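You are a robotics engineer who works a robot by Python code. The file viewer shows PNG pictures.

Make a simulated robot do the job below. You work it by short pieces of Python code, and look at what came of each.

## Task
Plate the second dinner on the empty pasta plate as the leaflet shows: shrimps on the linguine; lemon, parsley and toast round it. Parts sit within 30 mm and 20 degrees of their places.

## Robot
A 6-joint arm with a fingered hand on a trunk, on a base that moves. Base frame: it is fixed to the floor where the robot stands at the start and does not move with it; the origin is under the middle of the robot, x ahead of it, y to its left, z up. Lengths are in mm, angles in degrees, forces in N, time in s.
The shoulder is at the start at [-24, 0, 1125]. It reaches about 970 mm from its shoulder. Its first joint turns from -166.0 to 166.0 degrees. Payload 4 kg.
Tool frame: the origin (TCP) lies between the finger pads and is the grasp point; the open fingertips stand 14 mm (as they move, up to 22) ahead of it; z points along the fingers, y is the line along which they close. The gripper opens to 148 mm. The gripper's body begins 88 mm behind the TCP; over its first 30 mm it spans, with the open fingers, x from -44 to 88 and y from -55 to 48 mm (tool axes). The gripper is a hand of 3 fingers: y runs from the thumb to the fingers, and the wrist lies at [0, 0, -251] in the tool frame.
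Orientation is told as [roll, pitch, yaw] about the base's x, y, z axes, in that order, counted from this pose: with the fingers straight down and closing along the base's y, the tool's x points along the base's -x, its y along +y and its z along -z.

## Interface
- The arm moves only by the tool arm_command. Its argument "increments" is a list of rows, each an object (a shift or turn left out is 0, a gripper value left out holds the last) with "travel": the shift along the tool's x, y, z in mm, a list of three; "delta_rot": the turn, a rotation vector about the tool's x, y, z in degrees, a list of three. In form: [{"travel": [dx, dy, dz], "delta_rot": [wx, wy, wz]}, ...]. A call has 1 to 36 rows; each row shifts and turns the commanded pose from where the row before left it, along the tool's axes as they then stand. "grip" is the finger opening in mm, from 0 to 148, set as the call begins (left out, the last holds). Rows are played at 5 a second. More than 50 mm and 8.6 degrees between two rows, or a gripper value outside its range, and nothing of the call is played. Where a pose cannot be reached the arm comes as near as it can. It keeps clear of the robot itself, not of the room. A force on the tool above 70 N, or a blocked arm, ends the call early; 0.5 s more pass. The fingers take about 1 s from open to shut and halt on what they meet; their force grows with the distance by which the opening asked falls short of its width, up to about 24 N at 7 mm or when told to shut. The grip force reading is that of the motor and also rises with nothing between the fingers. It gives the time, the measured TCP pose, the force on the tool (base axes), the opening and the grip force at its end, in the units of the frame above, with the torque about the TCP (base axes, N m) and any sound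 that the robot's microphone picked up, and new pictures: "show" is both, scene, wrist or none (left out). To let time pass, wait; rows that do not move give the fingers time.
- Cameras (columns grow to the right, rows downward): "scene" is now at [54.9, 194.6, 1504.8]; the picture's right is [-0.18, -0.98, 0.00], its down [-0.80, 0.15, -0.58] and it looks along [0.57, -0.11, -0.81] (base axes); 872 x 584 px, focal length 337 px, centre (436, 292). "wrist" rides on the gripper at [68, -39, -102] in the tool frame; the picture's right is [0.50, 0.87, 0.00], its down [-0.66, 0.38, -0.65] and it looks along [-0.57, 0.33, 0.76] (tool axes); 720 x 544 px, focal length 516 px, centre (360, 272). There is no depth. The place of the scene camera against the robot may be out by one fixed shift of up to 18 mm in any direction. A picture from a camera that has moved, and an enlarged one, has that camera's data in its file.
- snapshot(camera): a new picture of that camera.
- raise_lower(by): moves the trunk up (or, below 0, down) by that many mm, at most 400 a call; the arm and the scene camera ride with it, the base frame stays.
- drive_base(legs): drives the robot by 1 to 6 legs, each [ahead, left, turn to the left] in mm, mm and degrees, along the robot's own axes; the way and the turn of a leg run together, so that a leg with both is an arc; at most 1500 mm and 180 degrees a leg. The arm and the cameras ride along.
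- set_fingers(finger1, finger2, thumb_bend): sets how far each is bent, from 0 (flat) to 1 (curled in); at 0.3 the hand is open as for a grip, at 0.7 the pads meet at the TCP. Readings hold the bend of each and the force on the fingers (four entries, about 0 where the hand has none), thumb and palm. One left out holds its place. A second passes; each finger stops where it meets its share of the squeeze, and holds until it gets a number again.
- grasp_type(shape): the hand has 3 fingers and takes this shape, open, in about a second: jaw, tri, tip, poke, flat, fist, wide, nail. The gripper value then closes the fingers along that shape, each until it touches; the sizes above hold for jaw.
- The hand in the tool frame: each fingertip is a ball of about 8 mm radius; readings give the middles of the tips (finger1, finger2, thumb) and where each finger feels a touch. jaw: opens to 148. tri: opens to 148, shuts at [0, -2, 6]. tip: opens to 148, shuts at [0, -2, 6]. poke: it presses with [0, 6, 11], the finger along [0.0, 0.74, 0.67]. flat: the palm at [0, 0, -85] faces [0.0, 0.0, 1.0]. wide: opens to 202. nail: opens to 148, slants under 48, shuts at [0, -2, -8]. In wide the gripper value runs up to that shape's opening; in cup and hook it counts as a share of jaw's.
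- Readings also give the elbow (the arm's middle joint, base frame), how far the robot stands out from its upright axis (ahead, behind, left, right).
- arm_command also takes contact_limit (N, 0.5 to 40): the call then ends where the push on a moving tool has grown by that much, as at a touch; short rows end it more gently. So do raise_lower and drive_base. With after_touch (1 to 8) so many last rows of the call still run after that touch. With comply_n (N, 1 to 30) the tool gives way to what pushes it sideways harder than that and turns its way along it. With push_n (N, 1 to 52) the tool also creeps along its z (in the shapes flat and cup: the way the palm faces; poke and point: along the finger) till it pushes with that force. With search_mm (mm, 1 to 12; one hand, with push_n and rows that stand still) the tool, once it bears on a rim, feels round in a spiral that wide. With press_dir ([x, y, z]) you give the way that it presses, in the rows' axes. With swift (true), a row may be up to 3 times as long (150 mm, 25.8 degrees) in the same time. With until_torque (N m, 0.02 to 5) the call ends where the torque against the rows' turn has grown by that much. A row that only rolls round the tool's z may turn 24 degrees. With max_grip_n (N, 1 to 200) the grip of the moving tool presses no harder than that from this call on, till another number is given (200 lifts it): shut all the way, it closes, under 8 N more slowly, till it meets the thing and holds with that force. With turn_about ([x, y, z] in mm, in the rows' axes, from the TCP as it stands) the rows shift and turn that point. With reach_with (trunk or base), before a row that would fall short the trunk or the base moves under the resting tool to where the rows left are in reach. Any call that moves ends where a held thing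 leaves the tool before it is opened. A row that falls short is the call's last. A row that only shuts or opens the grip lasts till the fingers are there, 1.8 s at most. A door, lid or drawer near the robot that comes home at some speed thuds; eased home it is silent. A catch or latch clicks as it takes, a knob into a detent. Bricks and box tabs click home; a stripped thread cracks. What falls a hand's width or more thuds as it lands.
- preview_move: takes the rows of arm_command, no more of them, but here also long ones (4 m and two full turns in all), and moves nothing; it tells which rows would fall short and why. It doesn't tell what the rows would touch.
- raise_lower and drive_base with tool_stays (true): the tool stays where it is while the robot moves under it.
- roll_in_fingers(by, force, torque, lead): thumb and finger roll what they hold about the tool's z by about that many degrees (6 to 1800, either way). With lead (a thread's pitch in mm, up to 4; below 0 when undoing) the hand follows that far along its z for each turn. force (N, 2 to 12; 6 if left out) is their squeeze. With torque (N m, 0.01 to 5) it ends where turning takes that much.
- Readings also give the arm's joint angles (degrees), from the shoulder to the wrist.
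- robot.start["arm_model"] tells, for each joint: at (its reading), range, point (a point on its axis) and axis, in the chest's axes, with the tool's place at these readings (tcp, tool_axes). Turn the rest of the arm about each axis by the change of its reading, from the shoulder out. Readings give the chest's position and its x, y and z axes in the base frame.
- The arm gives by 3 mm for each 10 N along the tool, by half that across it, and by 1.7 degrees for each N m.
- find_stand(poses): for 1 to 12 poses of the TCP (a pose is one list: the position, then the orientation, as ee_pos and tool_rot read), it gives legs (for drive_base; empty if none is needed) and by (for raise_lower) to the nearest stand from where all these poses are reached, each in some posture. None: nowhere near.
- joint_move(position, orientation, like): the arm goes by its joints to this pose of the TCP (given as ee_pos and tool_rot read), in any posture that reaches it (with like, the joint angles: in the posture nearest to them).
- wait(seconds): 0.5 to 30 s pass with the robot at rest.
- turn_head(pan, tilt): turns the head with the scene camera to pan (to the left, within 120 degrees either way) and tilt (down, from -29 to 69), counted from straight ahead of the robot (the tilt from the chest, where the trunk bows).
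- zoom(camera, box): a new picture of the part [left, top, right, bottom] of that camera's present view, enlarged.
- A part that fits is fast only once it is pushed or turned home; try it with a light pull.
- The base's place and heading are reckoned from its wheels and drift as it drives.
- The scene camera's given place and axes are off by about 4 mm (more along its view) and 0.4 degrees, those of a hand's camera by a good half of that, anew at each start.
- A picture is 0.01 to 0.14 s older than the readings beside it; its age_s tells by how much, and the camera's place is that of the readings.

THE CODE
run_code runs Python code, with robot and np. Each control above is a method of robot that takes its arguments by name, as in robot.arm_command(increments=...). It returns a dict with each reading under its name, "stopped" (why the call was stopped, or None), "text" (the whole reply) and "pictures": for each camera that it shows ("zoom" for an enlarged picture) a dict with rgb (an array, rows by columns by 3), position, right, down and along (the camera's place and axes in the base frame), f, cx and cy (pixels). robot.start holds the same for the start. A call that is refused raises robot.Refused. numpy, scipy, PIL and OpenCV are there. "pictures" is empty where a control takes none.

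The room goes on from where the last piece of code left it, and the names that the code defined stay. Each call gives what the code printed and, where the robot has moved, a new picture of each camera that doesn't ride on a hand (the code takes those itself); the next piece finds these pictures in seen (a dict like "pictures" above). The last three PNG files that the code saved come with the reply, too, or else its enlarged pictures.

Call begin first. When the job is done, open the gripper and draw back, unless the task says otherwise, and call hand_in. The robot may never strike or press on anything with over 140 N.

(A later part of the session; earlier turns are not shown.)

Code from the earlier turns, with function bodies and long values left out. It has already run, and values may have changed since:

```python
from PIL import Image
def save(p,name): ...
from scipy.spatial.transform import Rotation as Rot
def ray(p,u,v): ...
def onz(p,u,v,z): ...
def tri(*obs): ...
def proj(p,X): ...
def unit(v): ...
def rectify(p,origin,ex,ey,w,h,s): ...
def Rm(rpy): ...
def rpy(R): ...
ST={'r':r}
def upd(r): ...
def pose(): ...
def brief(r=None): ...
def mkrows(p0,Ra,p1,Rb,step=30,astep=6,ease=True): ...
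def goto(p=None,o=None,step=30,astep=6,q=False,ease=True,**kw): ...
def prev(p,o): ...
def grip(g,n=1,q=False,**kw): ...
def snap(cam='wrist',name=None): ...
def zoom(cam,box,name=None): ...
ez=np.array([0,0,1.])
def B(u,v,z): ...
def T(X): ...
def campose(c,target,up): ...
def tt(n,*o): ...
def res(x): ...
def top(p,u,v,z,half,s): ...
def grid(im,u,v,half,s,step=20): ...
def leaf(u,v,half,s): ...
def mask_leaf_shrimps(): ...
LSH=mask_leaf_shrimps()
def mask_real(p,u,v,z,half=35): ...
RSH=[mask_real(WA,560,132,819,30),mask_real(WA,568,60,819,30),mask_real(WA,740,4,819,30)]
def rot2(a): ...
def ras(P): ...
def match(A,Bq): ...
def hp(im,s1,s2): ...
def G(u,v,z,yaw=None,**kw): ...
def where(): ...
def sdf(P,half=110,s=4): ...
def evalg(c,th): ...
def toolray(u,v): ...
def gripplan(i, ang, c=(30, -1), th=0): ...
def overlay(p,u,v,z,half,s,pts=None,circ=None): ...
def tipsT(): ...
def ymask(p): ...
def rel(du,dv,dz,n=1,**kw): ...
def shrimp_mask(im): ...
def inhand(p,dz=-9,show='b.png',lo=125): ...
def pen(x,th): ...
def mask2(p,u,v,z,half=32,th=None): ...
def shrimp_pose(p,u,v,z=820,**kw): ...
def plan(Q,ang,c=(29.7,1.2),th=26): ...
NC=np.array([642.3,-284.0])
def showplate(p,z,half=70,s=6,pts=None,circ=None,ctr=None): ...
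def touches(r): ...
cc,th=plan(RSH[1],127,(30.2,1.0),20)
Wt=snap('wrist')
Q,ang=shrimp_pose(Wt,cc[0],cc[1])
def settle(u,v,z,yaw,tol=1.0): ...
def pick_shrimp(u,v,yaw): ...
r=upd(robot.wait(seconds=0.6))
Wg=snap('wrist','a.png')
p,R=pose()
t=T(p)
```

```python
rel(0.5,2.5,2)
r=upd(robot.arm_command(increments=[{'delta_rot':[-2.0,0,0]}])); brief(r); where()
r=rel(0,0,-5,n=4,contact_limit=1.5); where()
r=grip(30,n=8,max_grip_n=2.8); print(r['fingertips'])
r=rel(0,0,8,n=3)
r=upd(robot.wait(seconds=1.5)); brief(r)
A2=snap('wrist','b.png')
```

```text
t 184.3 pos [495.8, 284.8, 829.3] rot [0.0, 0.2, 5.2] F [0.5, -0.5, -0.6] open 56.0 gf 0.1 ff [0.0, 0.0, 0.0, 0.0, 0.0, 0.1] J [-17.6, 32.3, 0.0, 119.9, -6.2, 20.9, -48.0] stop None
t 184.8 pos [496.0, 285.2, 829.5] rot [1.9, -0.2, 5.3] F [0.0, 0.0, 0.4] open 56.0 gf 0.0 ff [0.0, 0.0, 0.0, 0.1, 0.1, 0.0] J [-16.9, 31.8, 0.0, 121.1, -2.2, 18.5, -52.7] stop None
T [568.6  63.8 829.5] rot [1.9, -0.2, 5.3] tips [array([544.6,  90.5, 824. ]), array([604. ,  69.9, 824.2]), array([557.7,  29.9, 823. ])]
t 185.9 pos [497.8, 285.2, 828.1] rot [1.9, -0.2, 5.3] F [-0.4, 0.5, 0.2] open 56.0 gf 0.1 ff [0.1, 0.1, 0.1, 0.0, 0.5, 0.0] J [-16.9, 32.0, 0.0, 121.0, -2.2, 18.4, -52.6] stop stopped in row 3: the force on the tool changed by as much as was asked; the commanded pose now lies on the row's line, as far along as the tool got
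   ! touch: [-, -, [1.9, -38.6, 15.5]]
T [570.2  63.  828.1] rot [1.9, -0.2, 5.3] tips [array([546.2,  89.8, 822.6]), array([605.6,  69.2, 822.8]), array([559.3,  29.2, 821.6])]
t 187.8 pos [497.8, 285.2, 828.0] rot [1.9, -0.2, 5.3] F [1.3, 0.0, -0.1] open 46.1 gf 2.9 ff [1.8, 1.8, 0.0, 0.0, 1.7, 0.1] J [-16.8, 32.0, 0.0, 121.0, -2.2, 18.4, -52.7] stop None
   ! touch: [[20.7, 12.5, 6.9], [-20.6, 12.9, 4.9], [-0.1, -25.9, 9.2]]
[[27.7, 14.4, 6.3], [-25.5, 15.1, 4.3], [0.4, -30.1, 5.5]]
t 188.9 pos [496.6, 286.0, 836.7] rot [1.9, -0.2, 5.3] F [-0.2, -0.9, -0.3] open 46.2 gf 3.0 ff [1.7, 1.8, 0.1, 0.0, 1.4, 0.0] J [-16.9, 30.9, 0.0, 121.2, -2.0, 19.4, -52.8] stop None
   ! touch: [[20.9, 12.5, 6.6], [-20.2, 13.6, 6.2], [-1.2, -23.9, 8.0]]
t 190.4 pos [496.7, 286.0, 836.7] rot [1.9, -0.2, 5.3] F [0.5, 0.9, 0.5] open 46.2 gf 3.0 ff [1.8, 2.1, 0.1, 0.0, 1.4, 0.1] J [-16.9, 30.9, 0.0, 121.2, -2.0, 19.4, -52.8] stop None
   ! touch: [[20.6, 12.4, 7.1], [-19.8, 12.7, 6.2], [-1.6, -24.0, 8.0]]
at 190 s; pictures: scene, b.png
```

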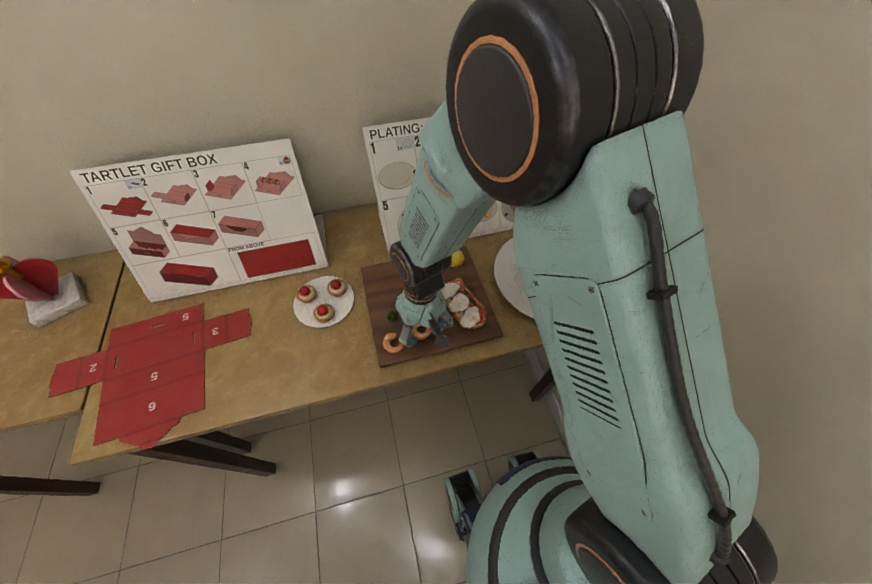

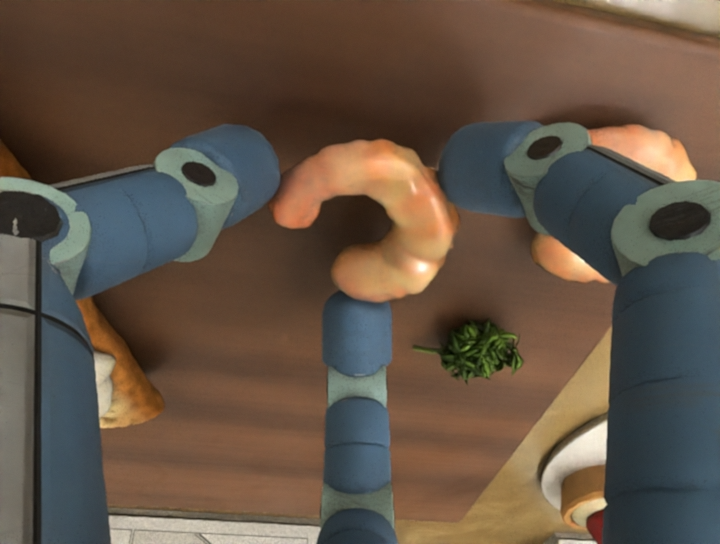

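```python
p,R=pose(); t=T(p)
Qh,angh=shrimp_pose(A2,t[0],t[1],t[2]-8); offh=Qh.mean(0)-t[:2]; print(offh)
Rz=lambda a: Rot.from_euler('z',a,degrees=True).as_matrix()
dyaw=angh-120; print(dyaw)
tgt=NC+LSH[2].mean(0)+[-1.5,-1.5]-rot2(dyaw)@offh; print(tgt)
Rp=Rz(dyaw)@R
assert abs(dyaw-8)<6
goto(B(t[0],t[1],885),R,step=10)
r=goto(B(tgt[0],tgt[1],885),Rp,step=20)
if not r['stopped']:
    goto(B(tgt[0],tgt[1],866),Rp,step=7); where()
    Wv=snap('wrist','a.png')
```

```text
area 1288.875 centroid [570.3  70.2] turn to top 131 0.83
[0.8 5.9]
11
[ 623.3 -315.6]
t 192.0 pos [495.4, 284.0, 884.7] rot [1.9, -0.2, 5.3] F [1.2, -0.5, 0.6] open 46.2 gf 3.0 ff [1.8, 2.2, 0.0, 0.0, 1.4, 0.0] J [-17.1, 23.9, 0.0, 121.9, -1.6, 25.6, -53.0] stop None
   ! touch: [[21.0, 12.8, 7.4], [-19.7, 13.0, 5.3], [-1.4, -24.0, 8.4]]
t 196.9 pos [699.4, -40.3, 883.7] rot [1.9, 0.0, 16.2] F [-0.3, 0.0, -0.6] open 46.3 gf 2.9 ff [1.8, 2.0, 0.0, 0.1, 1.6, 0.0] J [29.8, 35.2, 0.0, 99.2, 8.8, 40.1, -118.8] stop None
   ! touch: [[20.7, 13.5, 6.9], [-19.6, 12.7, 6.1], [-1.0, -24.0, 7.8]]
t 198.2 pos [697.6, -39.9, 866.1] rot [1.9, 0.0, 16.2] F [0.1, -0.2, -0.8] open 46.8 gf 2.7 ff [1.8, 2.1, 0.1, 0.0, 1.4, 0.0] J [29.7, 36.9, 0.0, 99.7, 9.2, 37.9, -119.2] stop None
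   ! touch: [[19.9, 13.0, 7.4], [-21.4, 13.2, 6.1], [-1.2, -23.9, 7.8]]
T [ 623.8 -314.8  866.1] rot [1.9, 0.0, 16.2] tips [array([ 600.3, -295.1,  861.2]), array([ 651.1, -302.9,  862.3]), array([ 620. , -344.5,  860. ])]
at 198 s; pictures: scene, a.png
```

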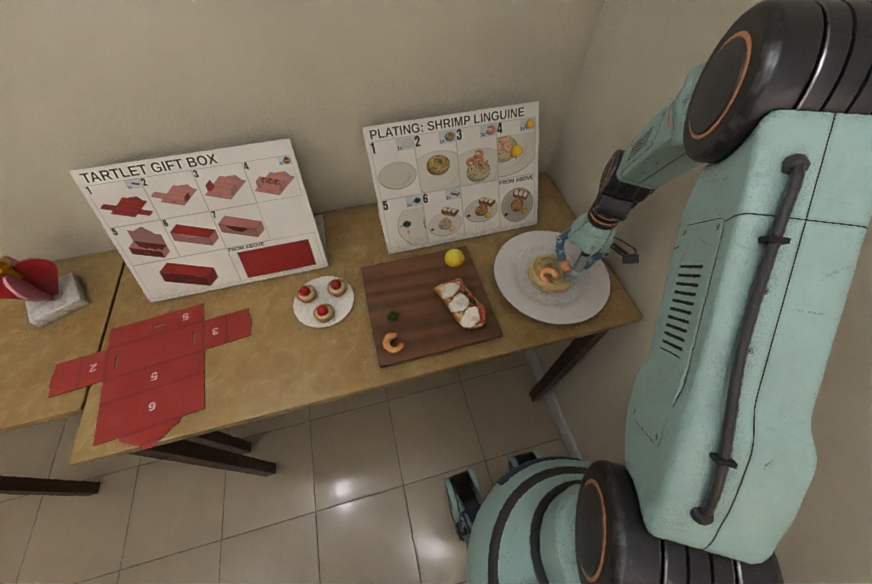

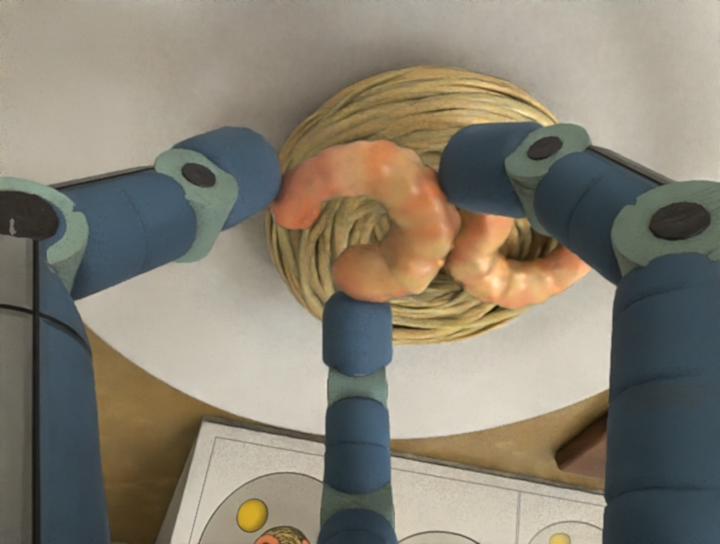

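```python
Image.fromarray(np.hstack([showplate(Wv,858,60,5),showplate(Wv,842,60,5)])).save('a.png')
```

```text
at 198 s; pictures: a.png
```

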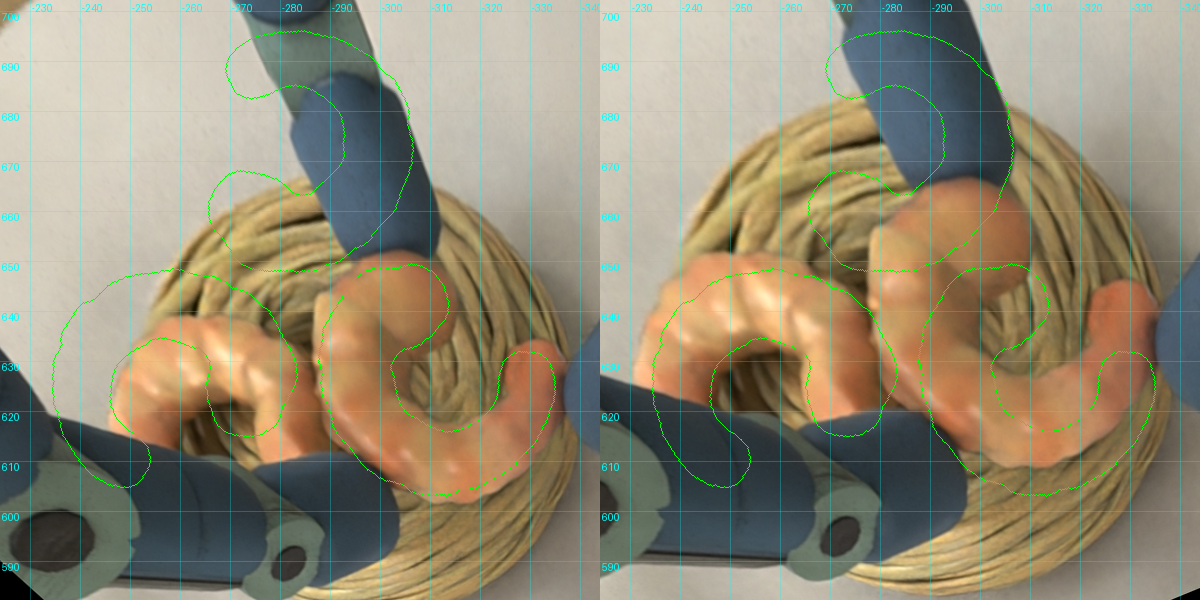

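```python
rel(-1.2,-1.2,-6,n=2)
r=rel(0,0,-14,n=8,contact_limit=1.2); where()
if abs(ST['r']['ee_pos'][2]-849.5)<2.2:
    grip(54,n=4); snap('wrist','a.png')
    grip(58,n=2,q=True)
    rel(0,0,30,n=6)
    G(650,-290,930,13.5,grip=120)
    Wx=snap('wrist')
    q=proj(Wx,B(NC[0],NC[1],840))[0]; print(q)
    Zx=zoom('wrist',[q[0]-170,max(0,q[1]-128),q[0]+170,max(0,q[1]-128)+256])
    Image.fromarray(showplate(Zx,842)).save('b.png')
```

```text
t 198.9 pos [696.5, -42.2, 860.3] rot [1.9, 0.0, 16.2] F [0.3, 0.2, 0.8] open 46.8 gf 2.7 ff [1.8, 2.2, 0.0, 0.0, 1.4, 0.0] J [29.9, 37.6, 0.0, 99.7, 9.3, 37.2, -119.6] stop None
   ! touch: [[20.3, 12.9, 6.5], [-20.5, 13.4, 6.1], [-1.3, -24.0, 8.1]]
t 201.0 pos [697.3, -42.9, 850.1] rot [1.9, 0.0, 16.2] F [0.2, 0.1, 0.7] open 47.3 gf 3.1 ff [2.2, 2.5, 0.0, 0.1, 1.6, 0.0] J [29.8, 38.7, 0.0, 99.6, 9.5, 36.2, -119.8] stop stopped in row 8: the force on the tool changed by as much as was asked; the commanded pose now lies on the row's line, as far along as the tool got
   ! touch: [[20.9, 14.2, 6.5], [-19.2, 12.6, 7.3], [-1.0, -23.6, 7.0]]
T [ 622.4 -317.4  850.1] rot [1.9, 0.0, 16.2] tips [array([ 597.7, -298. ,  845.1]), array([ 649.6, -305.5,  846.3]), array([ 618.5, -347.2,  844. ])]
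t 202.3 pos [697.3, -42.9, 850.0] rot [1.9, 0.0, 16.2] F [0.4, 0.0, 0.2] open 55.4 gf 0.1 ff [0.0, 0.0, 0.0, 0.0, 0.1, 0.0] J [29.8, 38.7, 0.0, 99.6, 9.5, 36.2, -119.8] stop None
t 204.4 pos [697.5, -41.8, 880.4] rot [1.8, -0.1, 16.2] F [-0.8, 0.3, -0.3] open 59.2 gf 0.1 ff [0.0, 0.0, 0.0, 0.0, 0.1, 0.0] J [30.0, 35.3, 0.0, 99.9, 8.9, 39.2, -119.2] stop None
t 205.9 pos [710.8, -7.5, 929.2] rot [0.3, -0.2, 13.5] F [0.4, 0.7, 0.8] open 117.3 gf 0.0 ff [0.0, 0.1, 0.0, 0.0, 0.0, 0.1] J [25.6, 30.9, 0.0, 97.3, 5.1, 45.0, -108.8] stop None
[379.6  81.7]
at 206 s; pictures: scene, a.png, b.png
```

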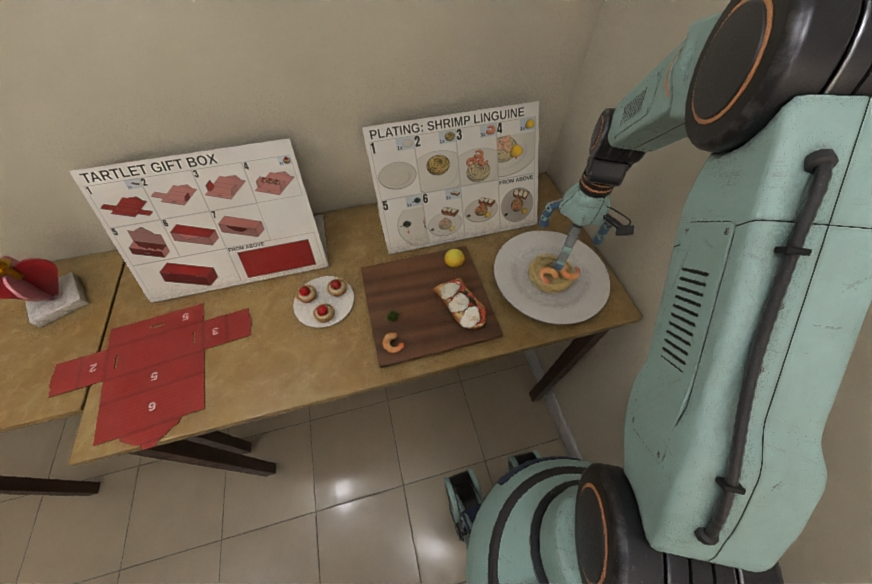

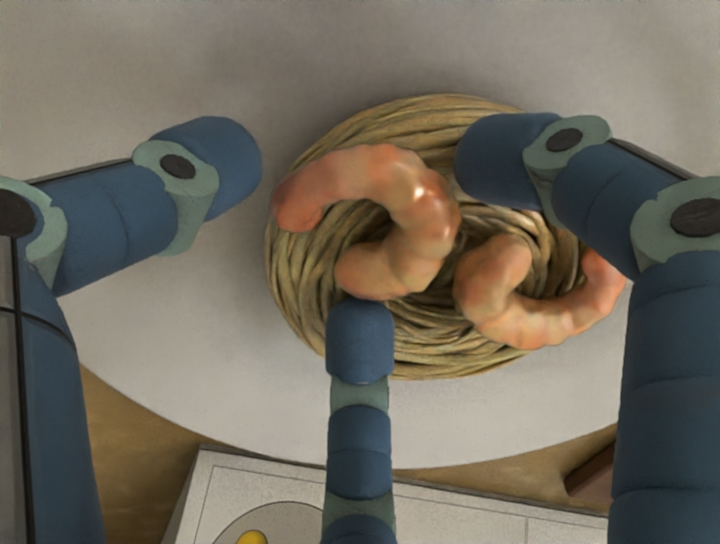

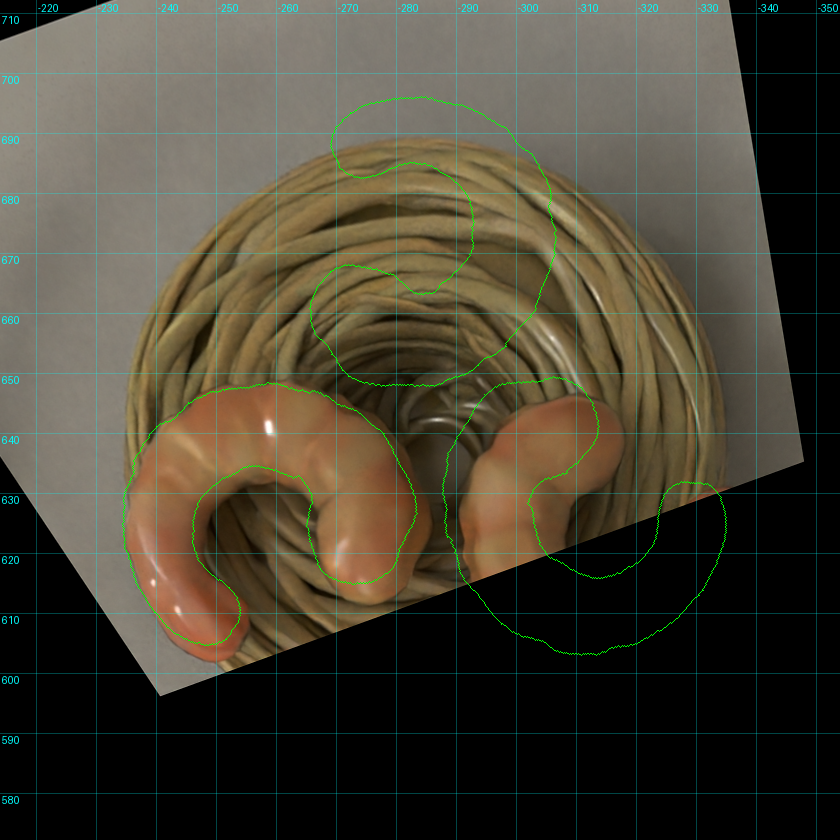

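```python
cc,th=plan(RSH[0],146,(30.6,1.0),15); print(cc,th)
yaw=th+240+113.5-360; print(yaw)
G(620,-100,930,-62,step=35,astep=7,grip=70)
G(cc[0],cc[1],895,yaw,step=35,astep=7)
Wt=snap('wrist')
Q,ang=shrimp_pose(Wt,cc[0],cc[1])
Image.fromarray(overlay(Wt,cc[0]+10,cc[1],820,70,6,[Q,RSH[0]],[(cc[0]+36*np.cos(np.radians(th+k)),cc[1]+36*np.sin(np.radians(th+k)),8) for k in (0,120,240)])).save('a.png')
```

```text
[556.6 131.5] -131
-137.5
t 208.9 pos [605.6, 154.4, 930.0] rot [0.1, 0.1, -61.9] F [-0.5, -0.6, 0.0] open 71.0 gf 0.0 ff [0.1, 0.0, 0.0, 0.0, 0.0, 0.0] J [4.5, 21.4, 0.0, 114.3, 1.2, 36.7, -9.7] stop None
t 211.9 pos [460.0, 342.2, 894.4] rot [0.1, 0.0, -137.3] F [-1.1, 1.1, -0.2] open 71.0 gf 0.0 ff [0.0, 0.1, 0.0, 0.0, 0.0, 0.0] J [-27.2, 25.0, 0.0, 117.6, -7.0, 30.7, 104.1] stop None
area 1149.5625 centroid [557.3 133.1] turn to top 153 0.88
at 212 s; pictures: scene, a.png
```

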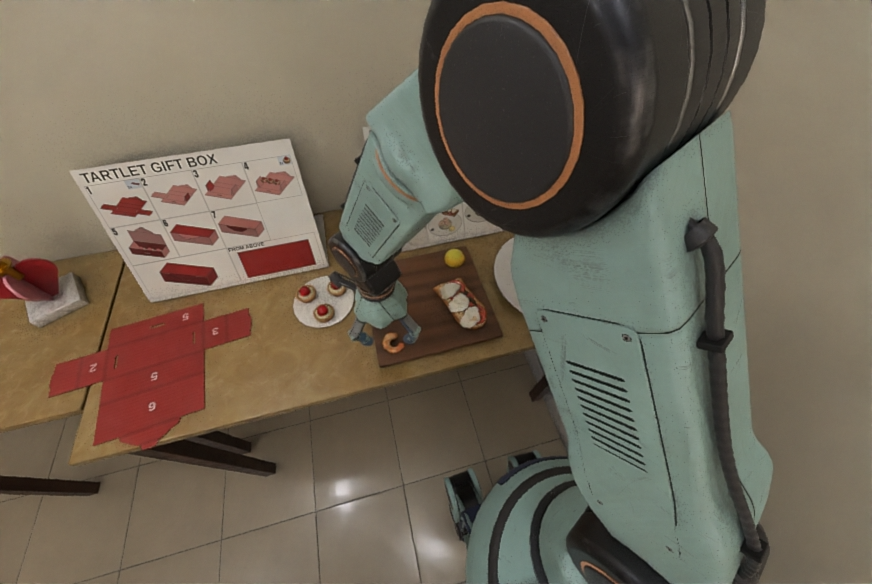

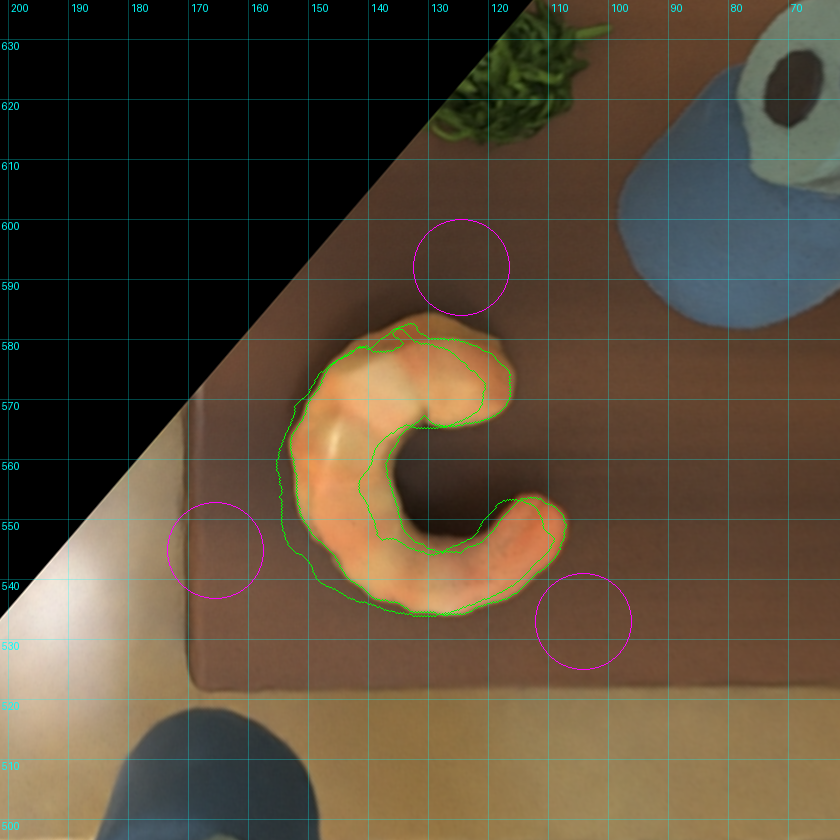

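```python
def tilted(yaw,dirdeg,phi):
    d=B(np.cos(np.radians(dirdeg)),np.sin(np.radians(dirdeg)),0)
    return Rot.from_rotvec(np.cross(ez,d)*np.radians(phi)).as_matrix()@Rm([0,0,yaw])
Rg=tilted(-139.5,-133,1.2)
goto(B(558.3,130.3,850),Rg,step=15,grip=57,q=True)
goto(B(558.3,130.3,842),Rg,step=15,q=True)
r=goto(B(558.3,130.3,825.5),Rg,step=3,contact_limit=1.5); where()
Wg=snap('wrist','a.png')
p,R=pose(); t=T(p)
Image.fromarray(overlay(Wg,t[0],t[1],820,50,7,None,[(a[0],a[1],8) for a in tipsT()])).save('b.png')
```

```text
t 216.1 pos [459.9, 342.5, 828.3] rot [-0.9, 0.8, -139.1] F [-0.7, 0.6, 1.8] open 58.3 gf 0.1 ff [0.0, 1.6, 0.0, 0.2, 0.0, 0.0] J [-26.0, 33.6, 0.0, 117.9, -7.2, 20.8, 105.4] stop stopped in row 8: the force on the tool changed by as much as was asked; the commanded pose now lies on the row's line, as far along as the tool got
   ! touch: [-, [-29.8, 19.4, 15.2], -]
T [558.3 130.7 828.3] rot [-0.9, 0.8, -139.1] tips [array([593.9, 122.9, 822.4]), array([534.3, 104.2, 821.2]), array([547. , 165.5, 823.8])]
at 216 s; pictures: scene, a.png, b.png
```

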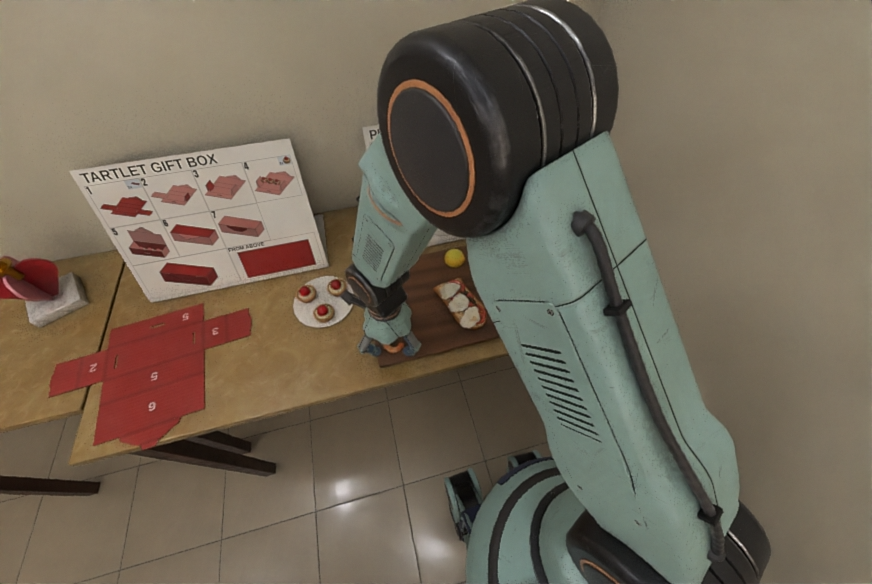

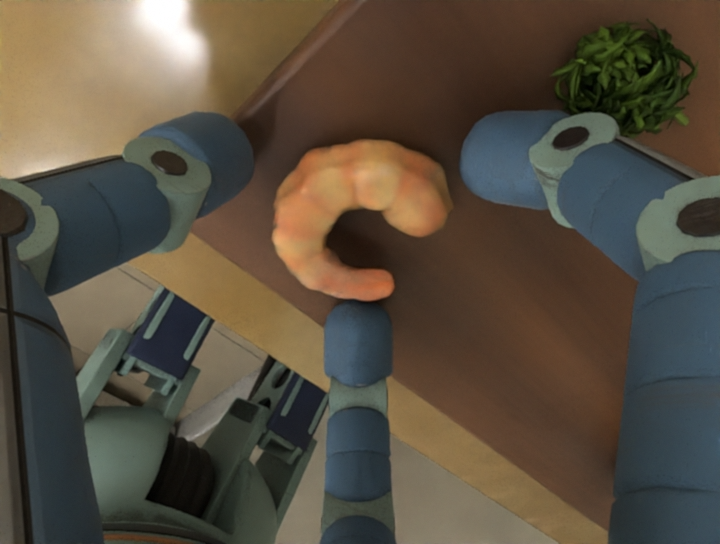

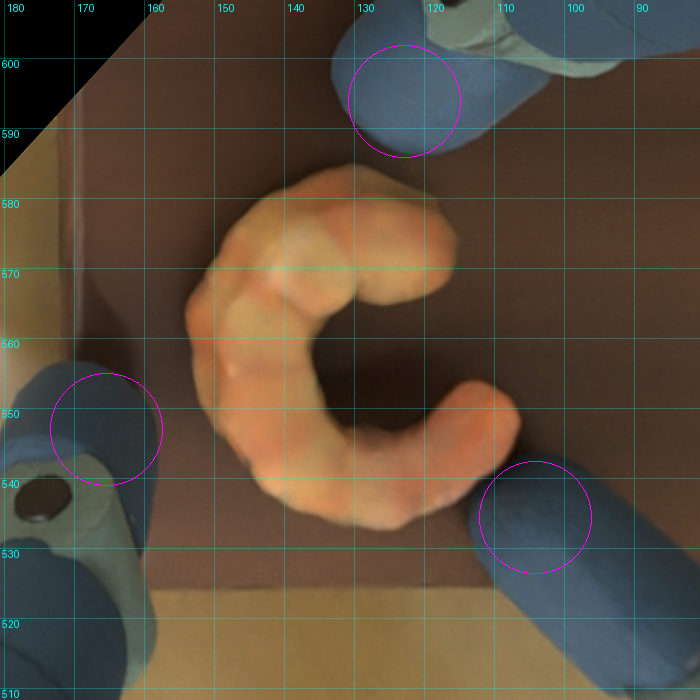

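```python
rel(0,-1.5,1.5)
r=upd(robot.arm_command(increments=[{'delta_rot':[-1.6,0,0]}])); 
r=rel(0,0,-4,n=4,contact_limit=1.2); where()
r=grip(30,n=8,max_grip_n=2.8); print(r['fingertips'])
r=rel(0,0,8,n=3)
r=upd(robot.wait(seconds=1.5)); brief(r)
A2=snap('wrist','a.png')
p,R=pose(); t=T(p)
Qh,angh=shrimp_pose(A2,t[0],t[1],t[2]-8); offh=Qh.mean(0)-t[:2]; print(offh)
Image.fromarray(overlay(A2,t[0],t[1],t[2]-8,50,7,[Qh],[(a[0],a[1],8) for a in tipsT()])).save('b.png')
```

```text
t 216.8 pos [460.6, 340.3, 829.0] rot [-1.0, 0.9, -139.1] F [1.0, 0.3, -0.4] open 58.6 gf 0.1 ff [0.0, 0.0, 0.0, 0.0, 0.0, 0.0] J [-25.9, 33.3, 0.0, 118.3, -7.1, 20.6, 105.2] stop None
t 218.5 pos [460.0, 339.4, 827.5] rot [0.8, 0.9, -139.1] F [0.2, -0.6, 0.3] open 58.7 gf 0.1 ff [0.0, 0.3, 0.1, 0.1, 0.0, 0.0] J [-26.8, 33.7, 0.0, 118.0, -12.3, 21.2, 111.0] stop stopped in row 3: the force on the tool changed by as much as was asked; the commanded pose now lies on the row's line, as far along as the tool got
T [557.2 127.8 827.5] rot [0.8, 0.9, -139.1] tips [array([592.8, 119.8, 822.2]), array([532.8, 100.2, 821.1]), array([545.9, 162.5, 821.9])]
t 220.6 pos [460.0, 339.4, 827.4] rot [0.8, 0.9, -139.1] F [0.4, -0.9, -0.8] open 48.1 gf 2.8 ff [1.6, 1.7, 0.1, 0.0, 1.3, 0.1] J [-26.8, 33.7, 0.0, 118.0, -12.3, 21.1, 111.0] stop None
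   ! touch: [[20.5, 11.0, 5.5], [-20.8, 11.7, 6.5], [0.8, -24.8, 7.0]]
[[25.9, 14.5, 4.1], [-25.9, 15.2, 5.1], [-0.4, -31.6, 5.0]]
t 221.7 pos [459.0, 339.9, 836.4] rot [0.8, 0.9, -139.1] F [0.3, -0.1, 0.6] open 47.8 gf 2.5 ff [1.6, 1.2, 0.0, 0.1, 1.2, 0.0] J [-27.0, 32.6, 0.0, 118.3, -11.9, 22.0, 110.7] stop None
   ! touch: [[21.0, 11.1, 6.4], [-20.6, 11.9, 8.5], [0.9, -24.2, 6.9]]
t 223.2 pos [459.1, 340.0, 836.4] rot [0.8, 0.9, -139.1] F [0.5, -0.3, 0.2] open 47.8 gf 2.1 ff [1.7, 1.2, 0.0, 0.0, 1.6, 0.0] J [-27.0, 32.6, 0.0, 118.3, -11.9, 22.0, 110.7] stop None
   ! touch: [[21.8, 10.1, 6.3], [-20.6, 11.3, 7.7], [0.3, -25.1, 7.3]]
area 1223.6875 centroid [557.2 134.5] turn to top 152 0.86
[0.6 5.8]
at 223 s; pictures: scene, a.png, b.png
```

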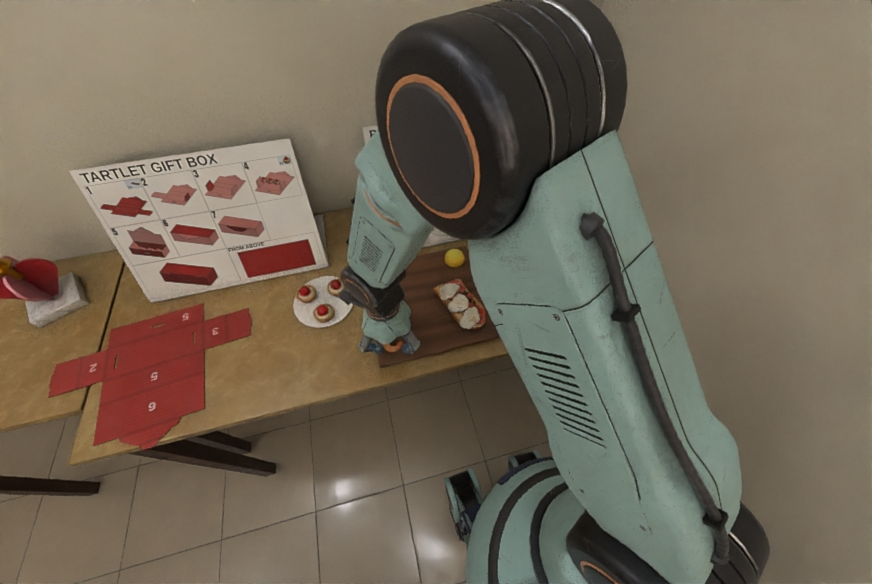

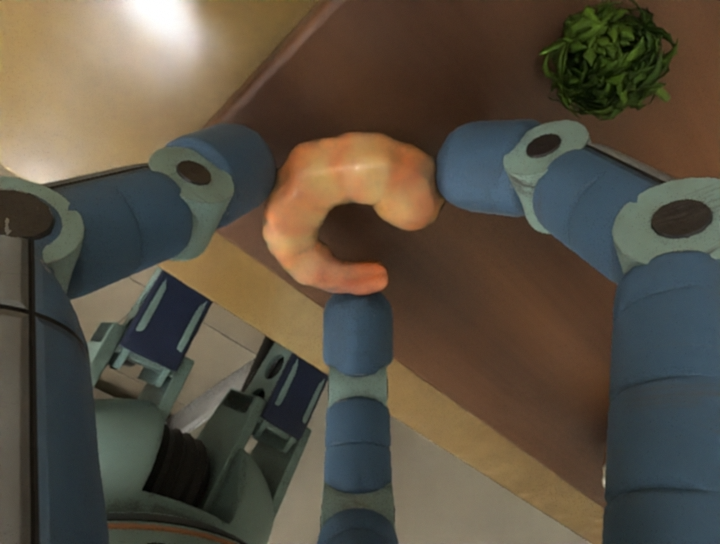

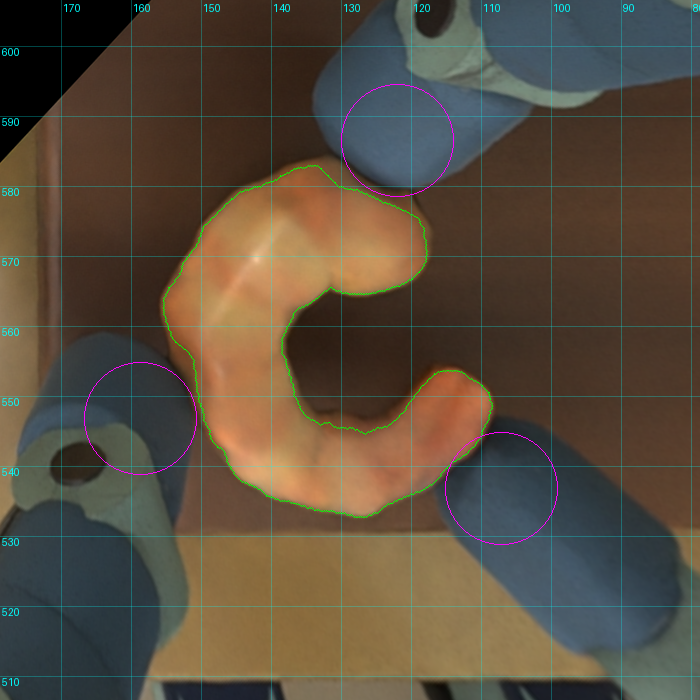

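```python
dyaw=148.5
tgt=NC+LSH[0].mean(0)+[6.5,-1]-rot2(dyaw)@offh; print(tgt)
Rp=Rz(dyaw)@R
goto(B(570,120,885),R,step=10)
r=goto(B(620,-80,890),Rz(dyaw/2)@R,step=18,astep=5)
if not r['stopped']: r=goto(B(tgt[0],tgt[1],885),Rp,step=18,astep=5)
if not r['stopped']:
    goto(B(tgt[0],tgt[1],868),Rp,step=7); where()
    Wv=snap('wrist','a.png')
    cs=[(a[0],a[1],8) for a in tipsT()]
    Image.fromarray(np.hstack([showplate(Wv,860,70,5,circ=cs),showplate(Wv,842,70,5,circ=cs)])).save('b.png')
```

```text
[ 680.9 -283.7]
t 225.2 pos [476.6, 337.1, 884.0] rot [0.8, 0.9, -139.1] F [0.2, 0.5, 0.4] open 47.5 gf 2.6 ff [1.6, 1.4, 0.0, 0.0, 1.4, 0.1] J [-25.5, 26.6, 0.0, 116.9, -8.7, 29.1, 105.7] stop None
   ! touch: [[20.0, 10.8, 6.6], [-21.1, 11.8, 8.1], [0.3, -24.7, 7.7]]
t 228.9 pos [599.7, 173.7, 889.0] rot [0.8, 1.1, -65.1] F [-0.3, 0.5, -1.0] open 47.5 gf 2.4 ff [1.6, 1.2, 0.0, 0.1, 1.5, 0.1] J [2.3, 25.9, 0.0, 115.3, 2.8, 30.5, -5.7] stop None
   ! touch: [[20.8, 10.4, 6.0], [-20.8, 12.2, 8.3], [1.1, -25.2, 6.9]]
t 232.7 pos [736.7, 10.9, 887.6] rot [0.6, 1.2, 9.4] F [0.4, -0.7, -0.2] open 47.5 gf 3.0 ff [1.5, 1.2, 0.1, 0.1, 1.5, 0.0] J [23.4, 38.7, 0.0, 90.2, 4.8, 45.4, -102.2] stop None
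   ! touch: [[20.1, 10.2, 5.3], [-21.2, 11.8, 8.3], [0.7, -24.9, 7.0]]
t 234.0 pos [738.0, 11.3, 867.8] rot [0.5, 0.7, 9.3] F [0.4, 0.2, 0.1] open 47.5 gf 3.0 ff [1.5, 1.3, 0.0, 0.0, 1.4, 0.0] J [23.3, 40.6, 0.0, 90.6, 5.1, 42.6, -102.4] stop None
   ! touch: [[21.3, 10.7, 5.7], [-21.6, 12.3, 8.4], [0.5, -25.8, 7.0]]
T [ 681.3 -283.9  867.8] rot [0.5, 0.7, 9.3] tips [array([ 660.3, -263.2,  862.9]), array([ 709.6, -275.8,  861.1]), array([ 673.9, -314.6,  862.5])]
at 234 s; pictures: scene, a.png, b.png
```

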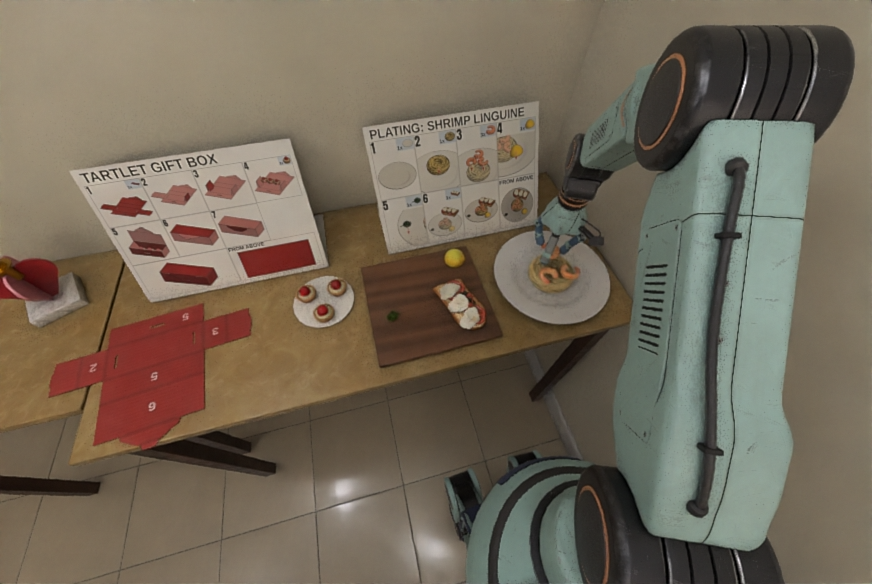

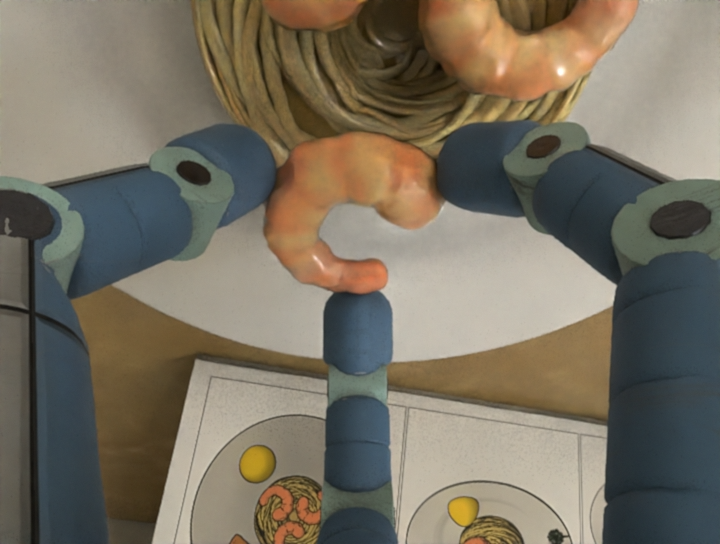

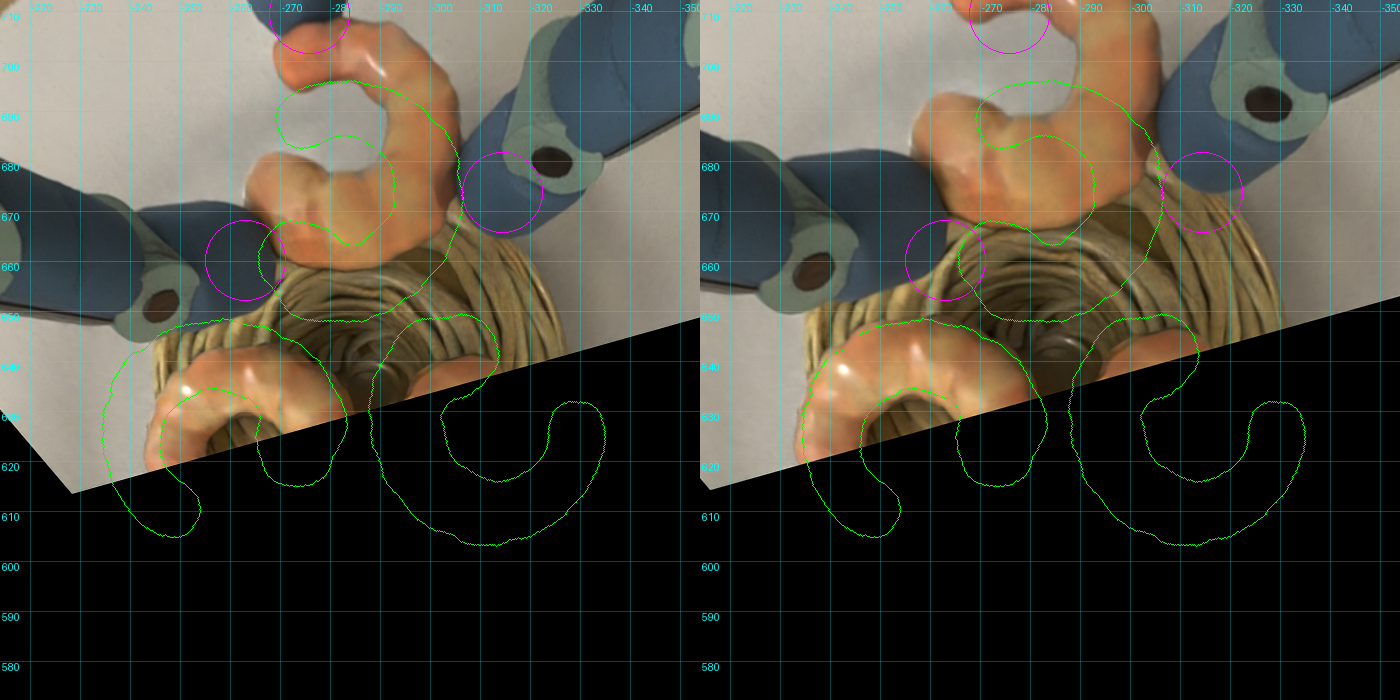

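```python
rel(-1.0,-0.5,-7,n=2)
p,R=pose()
r=rel(0,0,851.5-p[2],n=5,contact_limit=1.2); where()
snap('wrist','a.png')
if not r['stopped']:
    r=rel(-5,-0.5,0,n=4,contact_limit=1.5); where()
    Wv=snap('wrist','b.png')
    cs=[(a[0],a[1],8) for a in tipsT()]
    Image.fromarray(showplate(Wv,843,70,6,circ=cs)).save('c.png')
```

```text
t 234.7 pos [737.5, 11.2, 858.1] rot [0.5, 0.7, 9.3] F [-0.4, 0.2, -0.5] open 47.5 gf 2.8 ff [1.4, 1.2, 0.0, 0.0, 1.3, 0.0] J [23.4, 41.3, 0.0, 90.9, 5.2, 41.7, -102.6] stop None
   ! touch: [[20.3, 11.1, 5.9], [-21.3, 12.0, 8.1], [1.0, -24.8, 7.5]]
t 236.1 pos [737.9, 11.6, 853.1] rot [0.5, 0.7, 9.3] F [0.4, -0.3, -0.4] open 47.5 gf 3.1 ff [1.5, 1.2, 0.0, 0.0, 1.4, 0.0] J [23.3, 41.9, 0.0, 90.8, 5.2, 41.1, -102.6] stop None
   ! touch: [[21.6, 10.4, 6.5], [-21.7, 11.7, 8.9], [1.1, -25.0, 7.1]]
T [ 681.3 -283.6  853.1] rot [0.5, 0.7, 9.3] tips [array([ 660.3, -262.9,  848.2]), array([ 709.6, -275.5,  846.4]), array([ 673.9, -314.3,  847.8])]
t 237.4 pos [733.3, 10.4, 854.1] rot [0.5, 0.7, 9.3] F [0.0, -0.1, -0.7] open 47.5 gf 3.3 ff [1.6, 1.2, 0.0, 0.2, 1.4, 0.1] J [23.5, 41.4, 0.0, 91.9, 5.3, 40.5, -102.8] stop None
   ! touch: [[21.9, 10.2, 6.2], [-20.9, 12.1, 9.1], [1.5, -24.3, 6.5]]
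T [ 676.6 -282.9  854.1] rot [0.5, 0.7, 9.3] tips [array([ 655.6, -262.1,  849.2]), array([ 704.9, -274.8,  847.4]), array([ 669.2, -313.5,  848.8])]
at 237 s; pictures: scene, a.png, b.png, c.png
```

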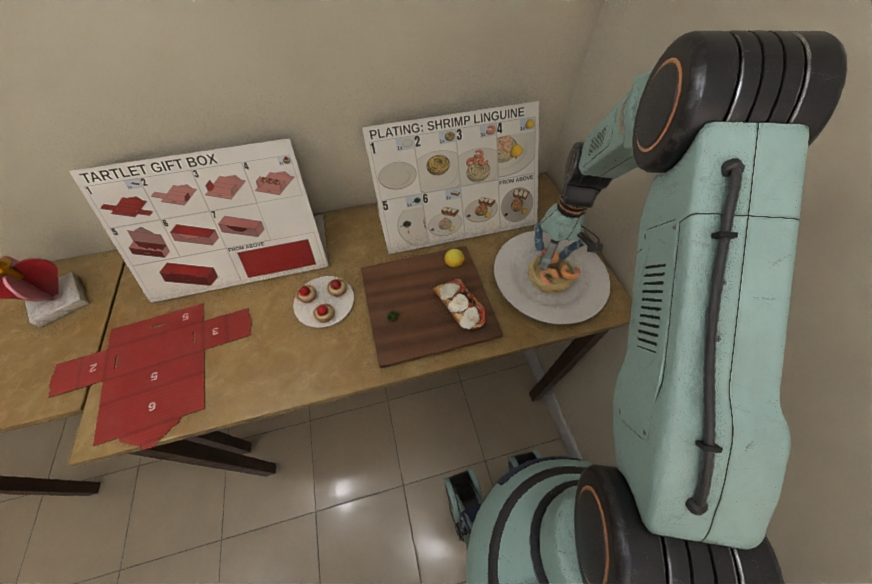

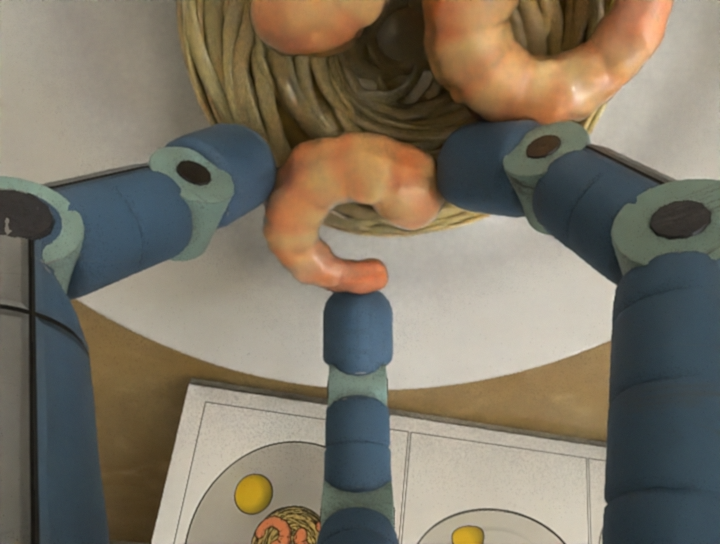

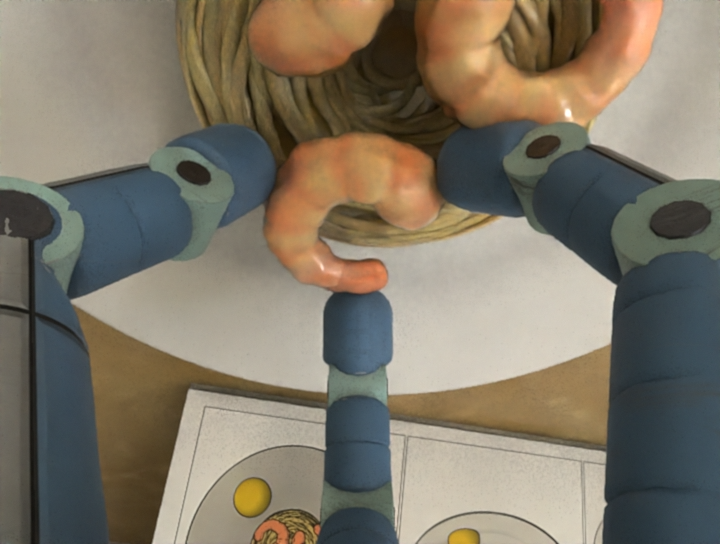

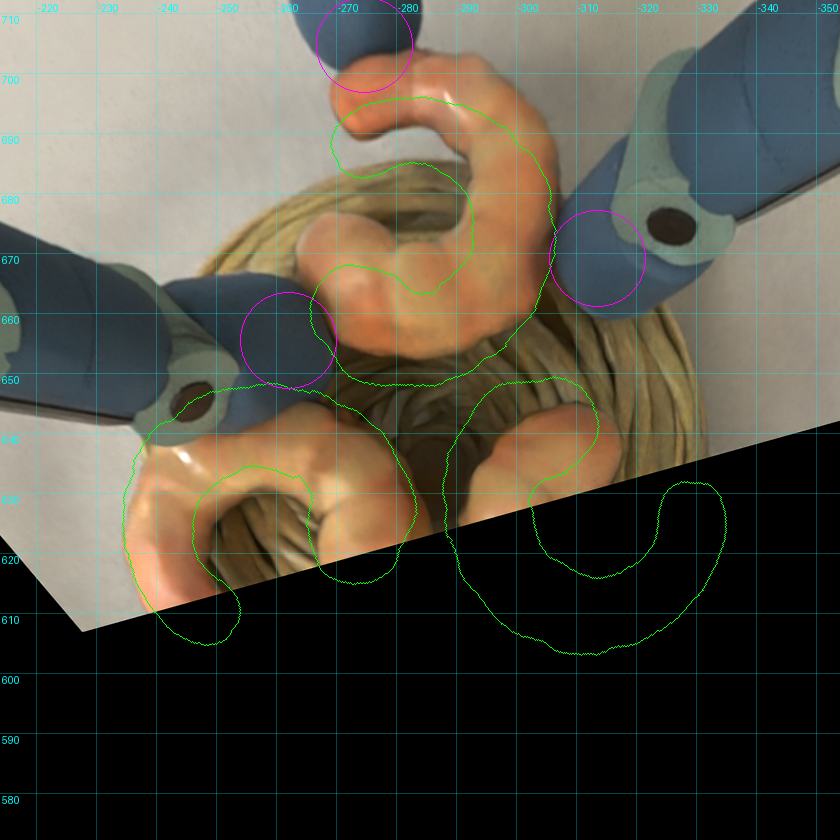

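```python
r=rel(-0.7,-0.5,-6.5,n=5,contact_limit=1.0); where()
print(r['bend'])
snap('wrist','a.png')
```

```text
t 238.9 pos [733.1, 8.5, 850.4] rot [0.5, 0.7, 9.3] F [0.4, -0.6, 1.5] open 47.8 gf 2.9 ff [1.5, 1.4, 0.0, 0.0, 1.5, 0.1] J [23.5, 41.8, 0.0, 91.8, 5.3, 40.2, -102.9] stop stopped in row 5: the force on the tool changed by as much as was asked; the commanded pose now lies on the row's line, as far along as the tool got
   ! touch: [[22.7, 11.3, 5.6], [-21.4, 12.5, 8.1], [0.7, -24.0, 7.4]]
T [ 675.7 -284.5  850.4] rot [0.5, 0.7, 9.3] tips [array([ 653.2, -263.1,  846.5]), array([ 703.9, -276.5,  843.7]), array([ 668.3, -315.2,  845.1])]
[0.58, 0.58, 0.57]
at 239 s; pictures: scene, a.png
```

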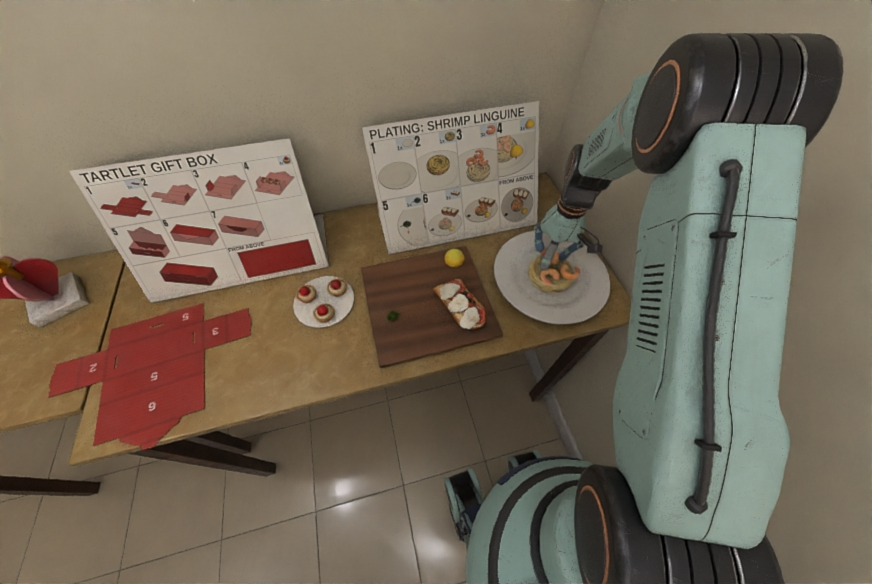

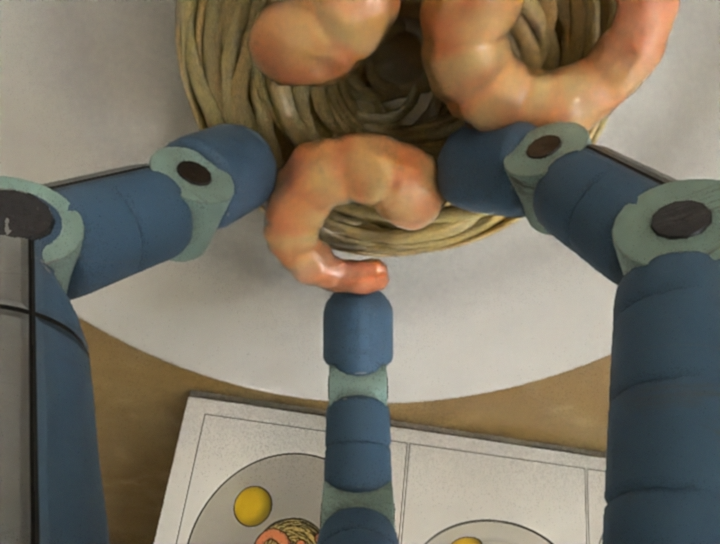

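```python
r=grip(53,n=5); where()
snap('wrist','a.png')
```

```text
t 240.4 pos [733.2, 8.5, 850.4] rot [0.5, 0.7, 9.3] F [-0.4, 0.3, 0.0] open 52.0 gf 0.0 ff [0.1, 0.1, 0.0, 0.1, 0.0, 0.0] J [23.5, 41.8, 0.0, 91.8, 5.4, 40.2, -103.0] stop None
T [ 675.8 -284.6  850.4] rot [0.5, 0.7, 9.3] tips [array([ 652.1, -261.9,  845.3]), array([ 708. , -274.9,  843.6]), array([ 667.6, -316.2,  844.9])]
at 240 s; pictures: scene, a.png
```

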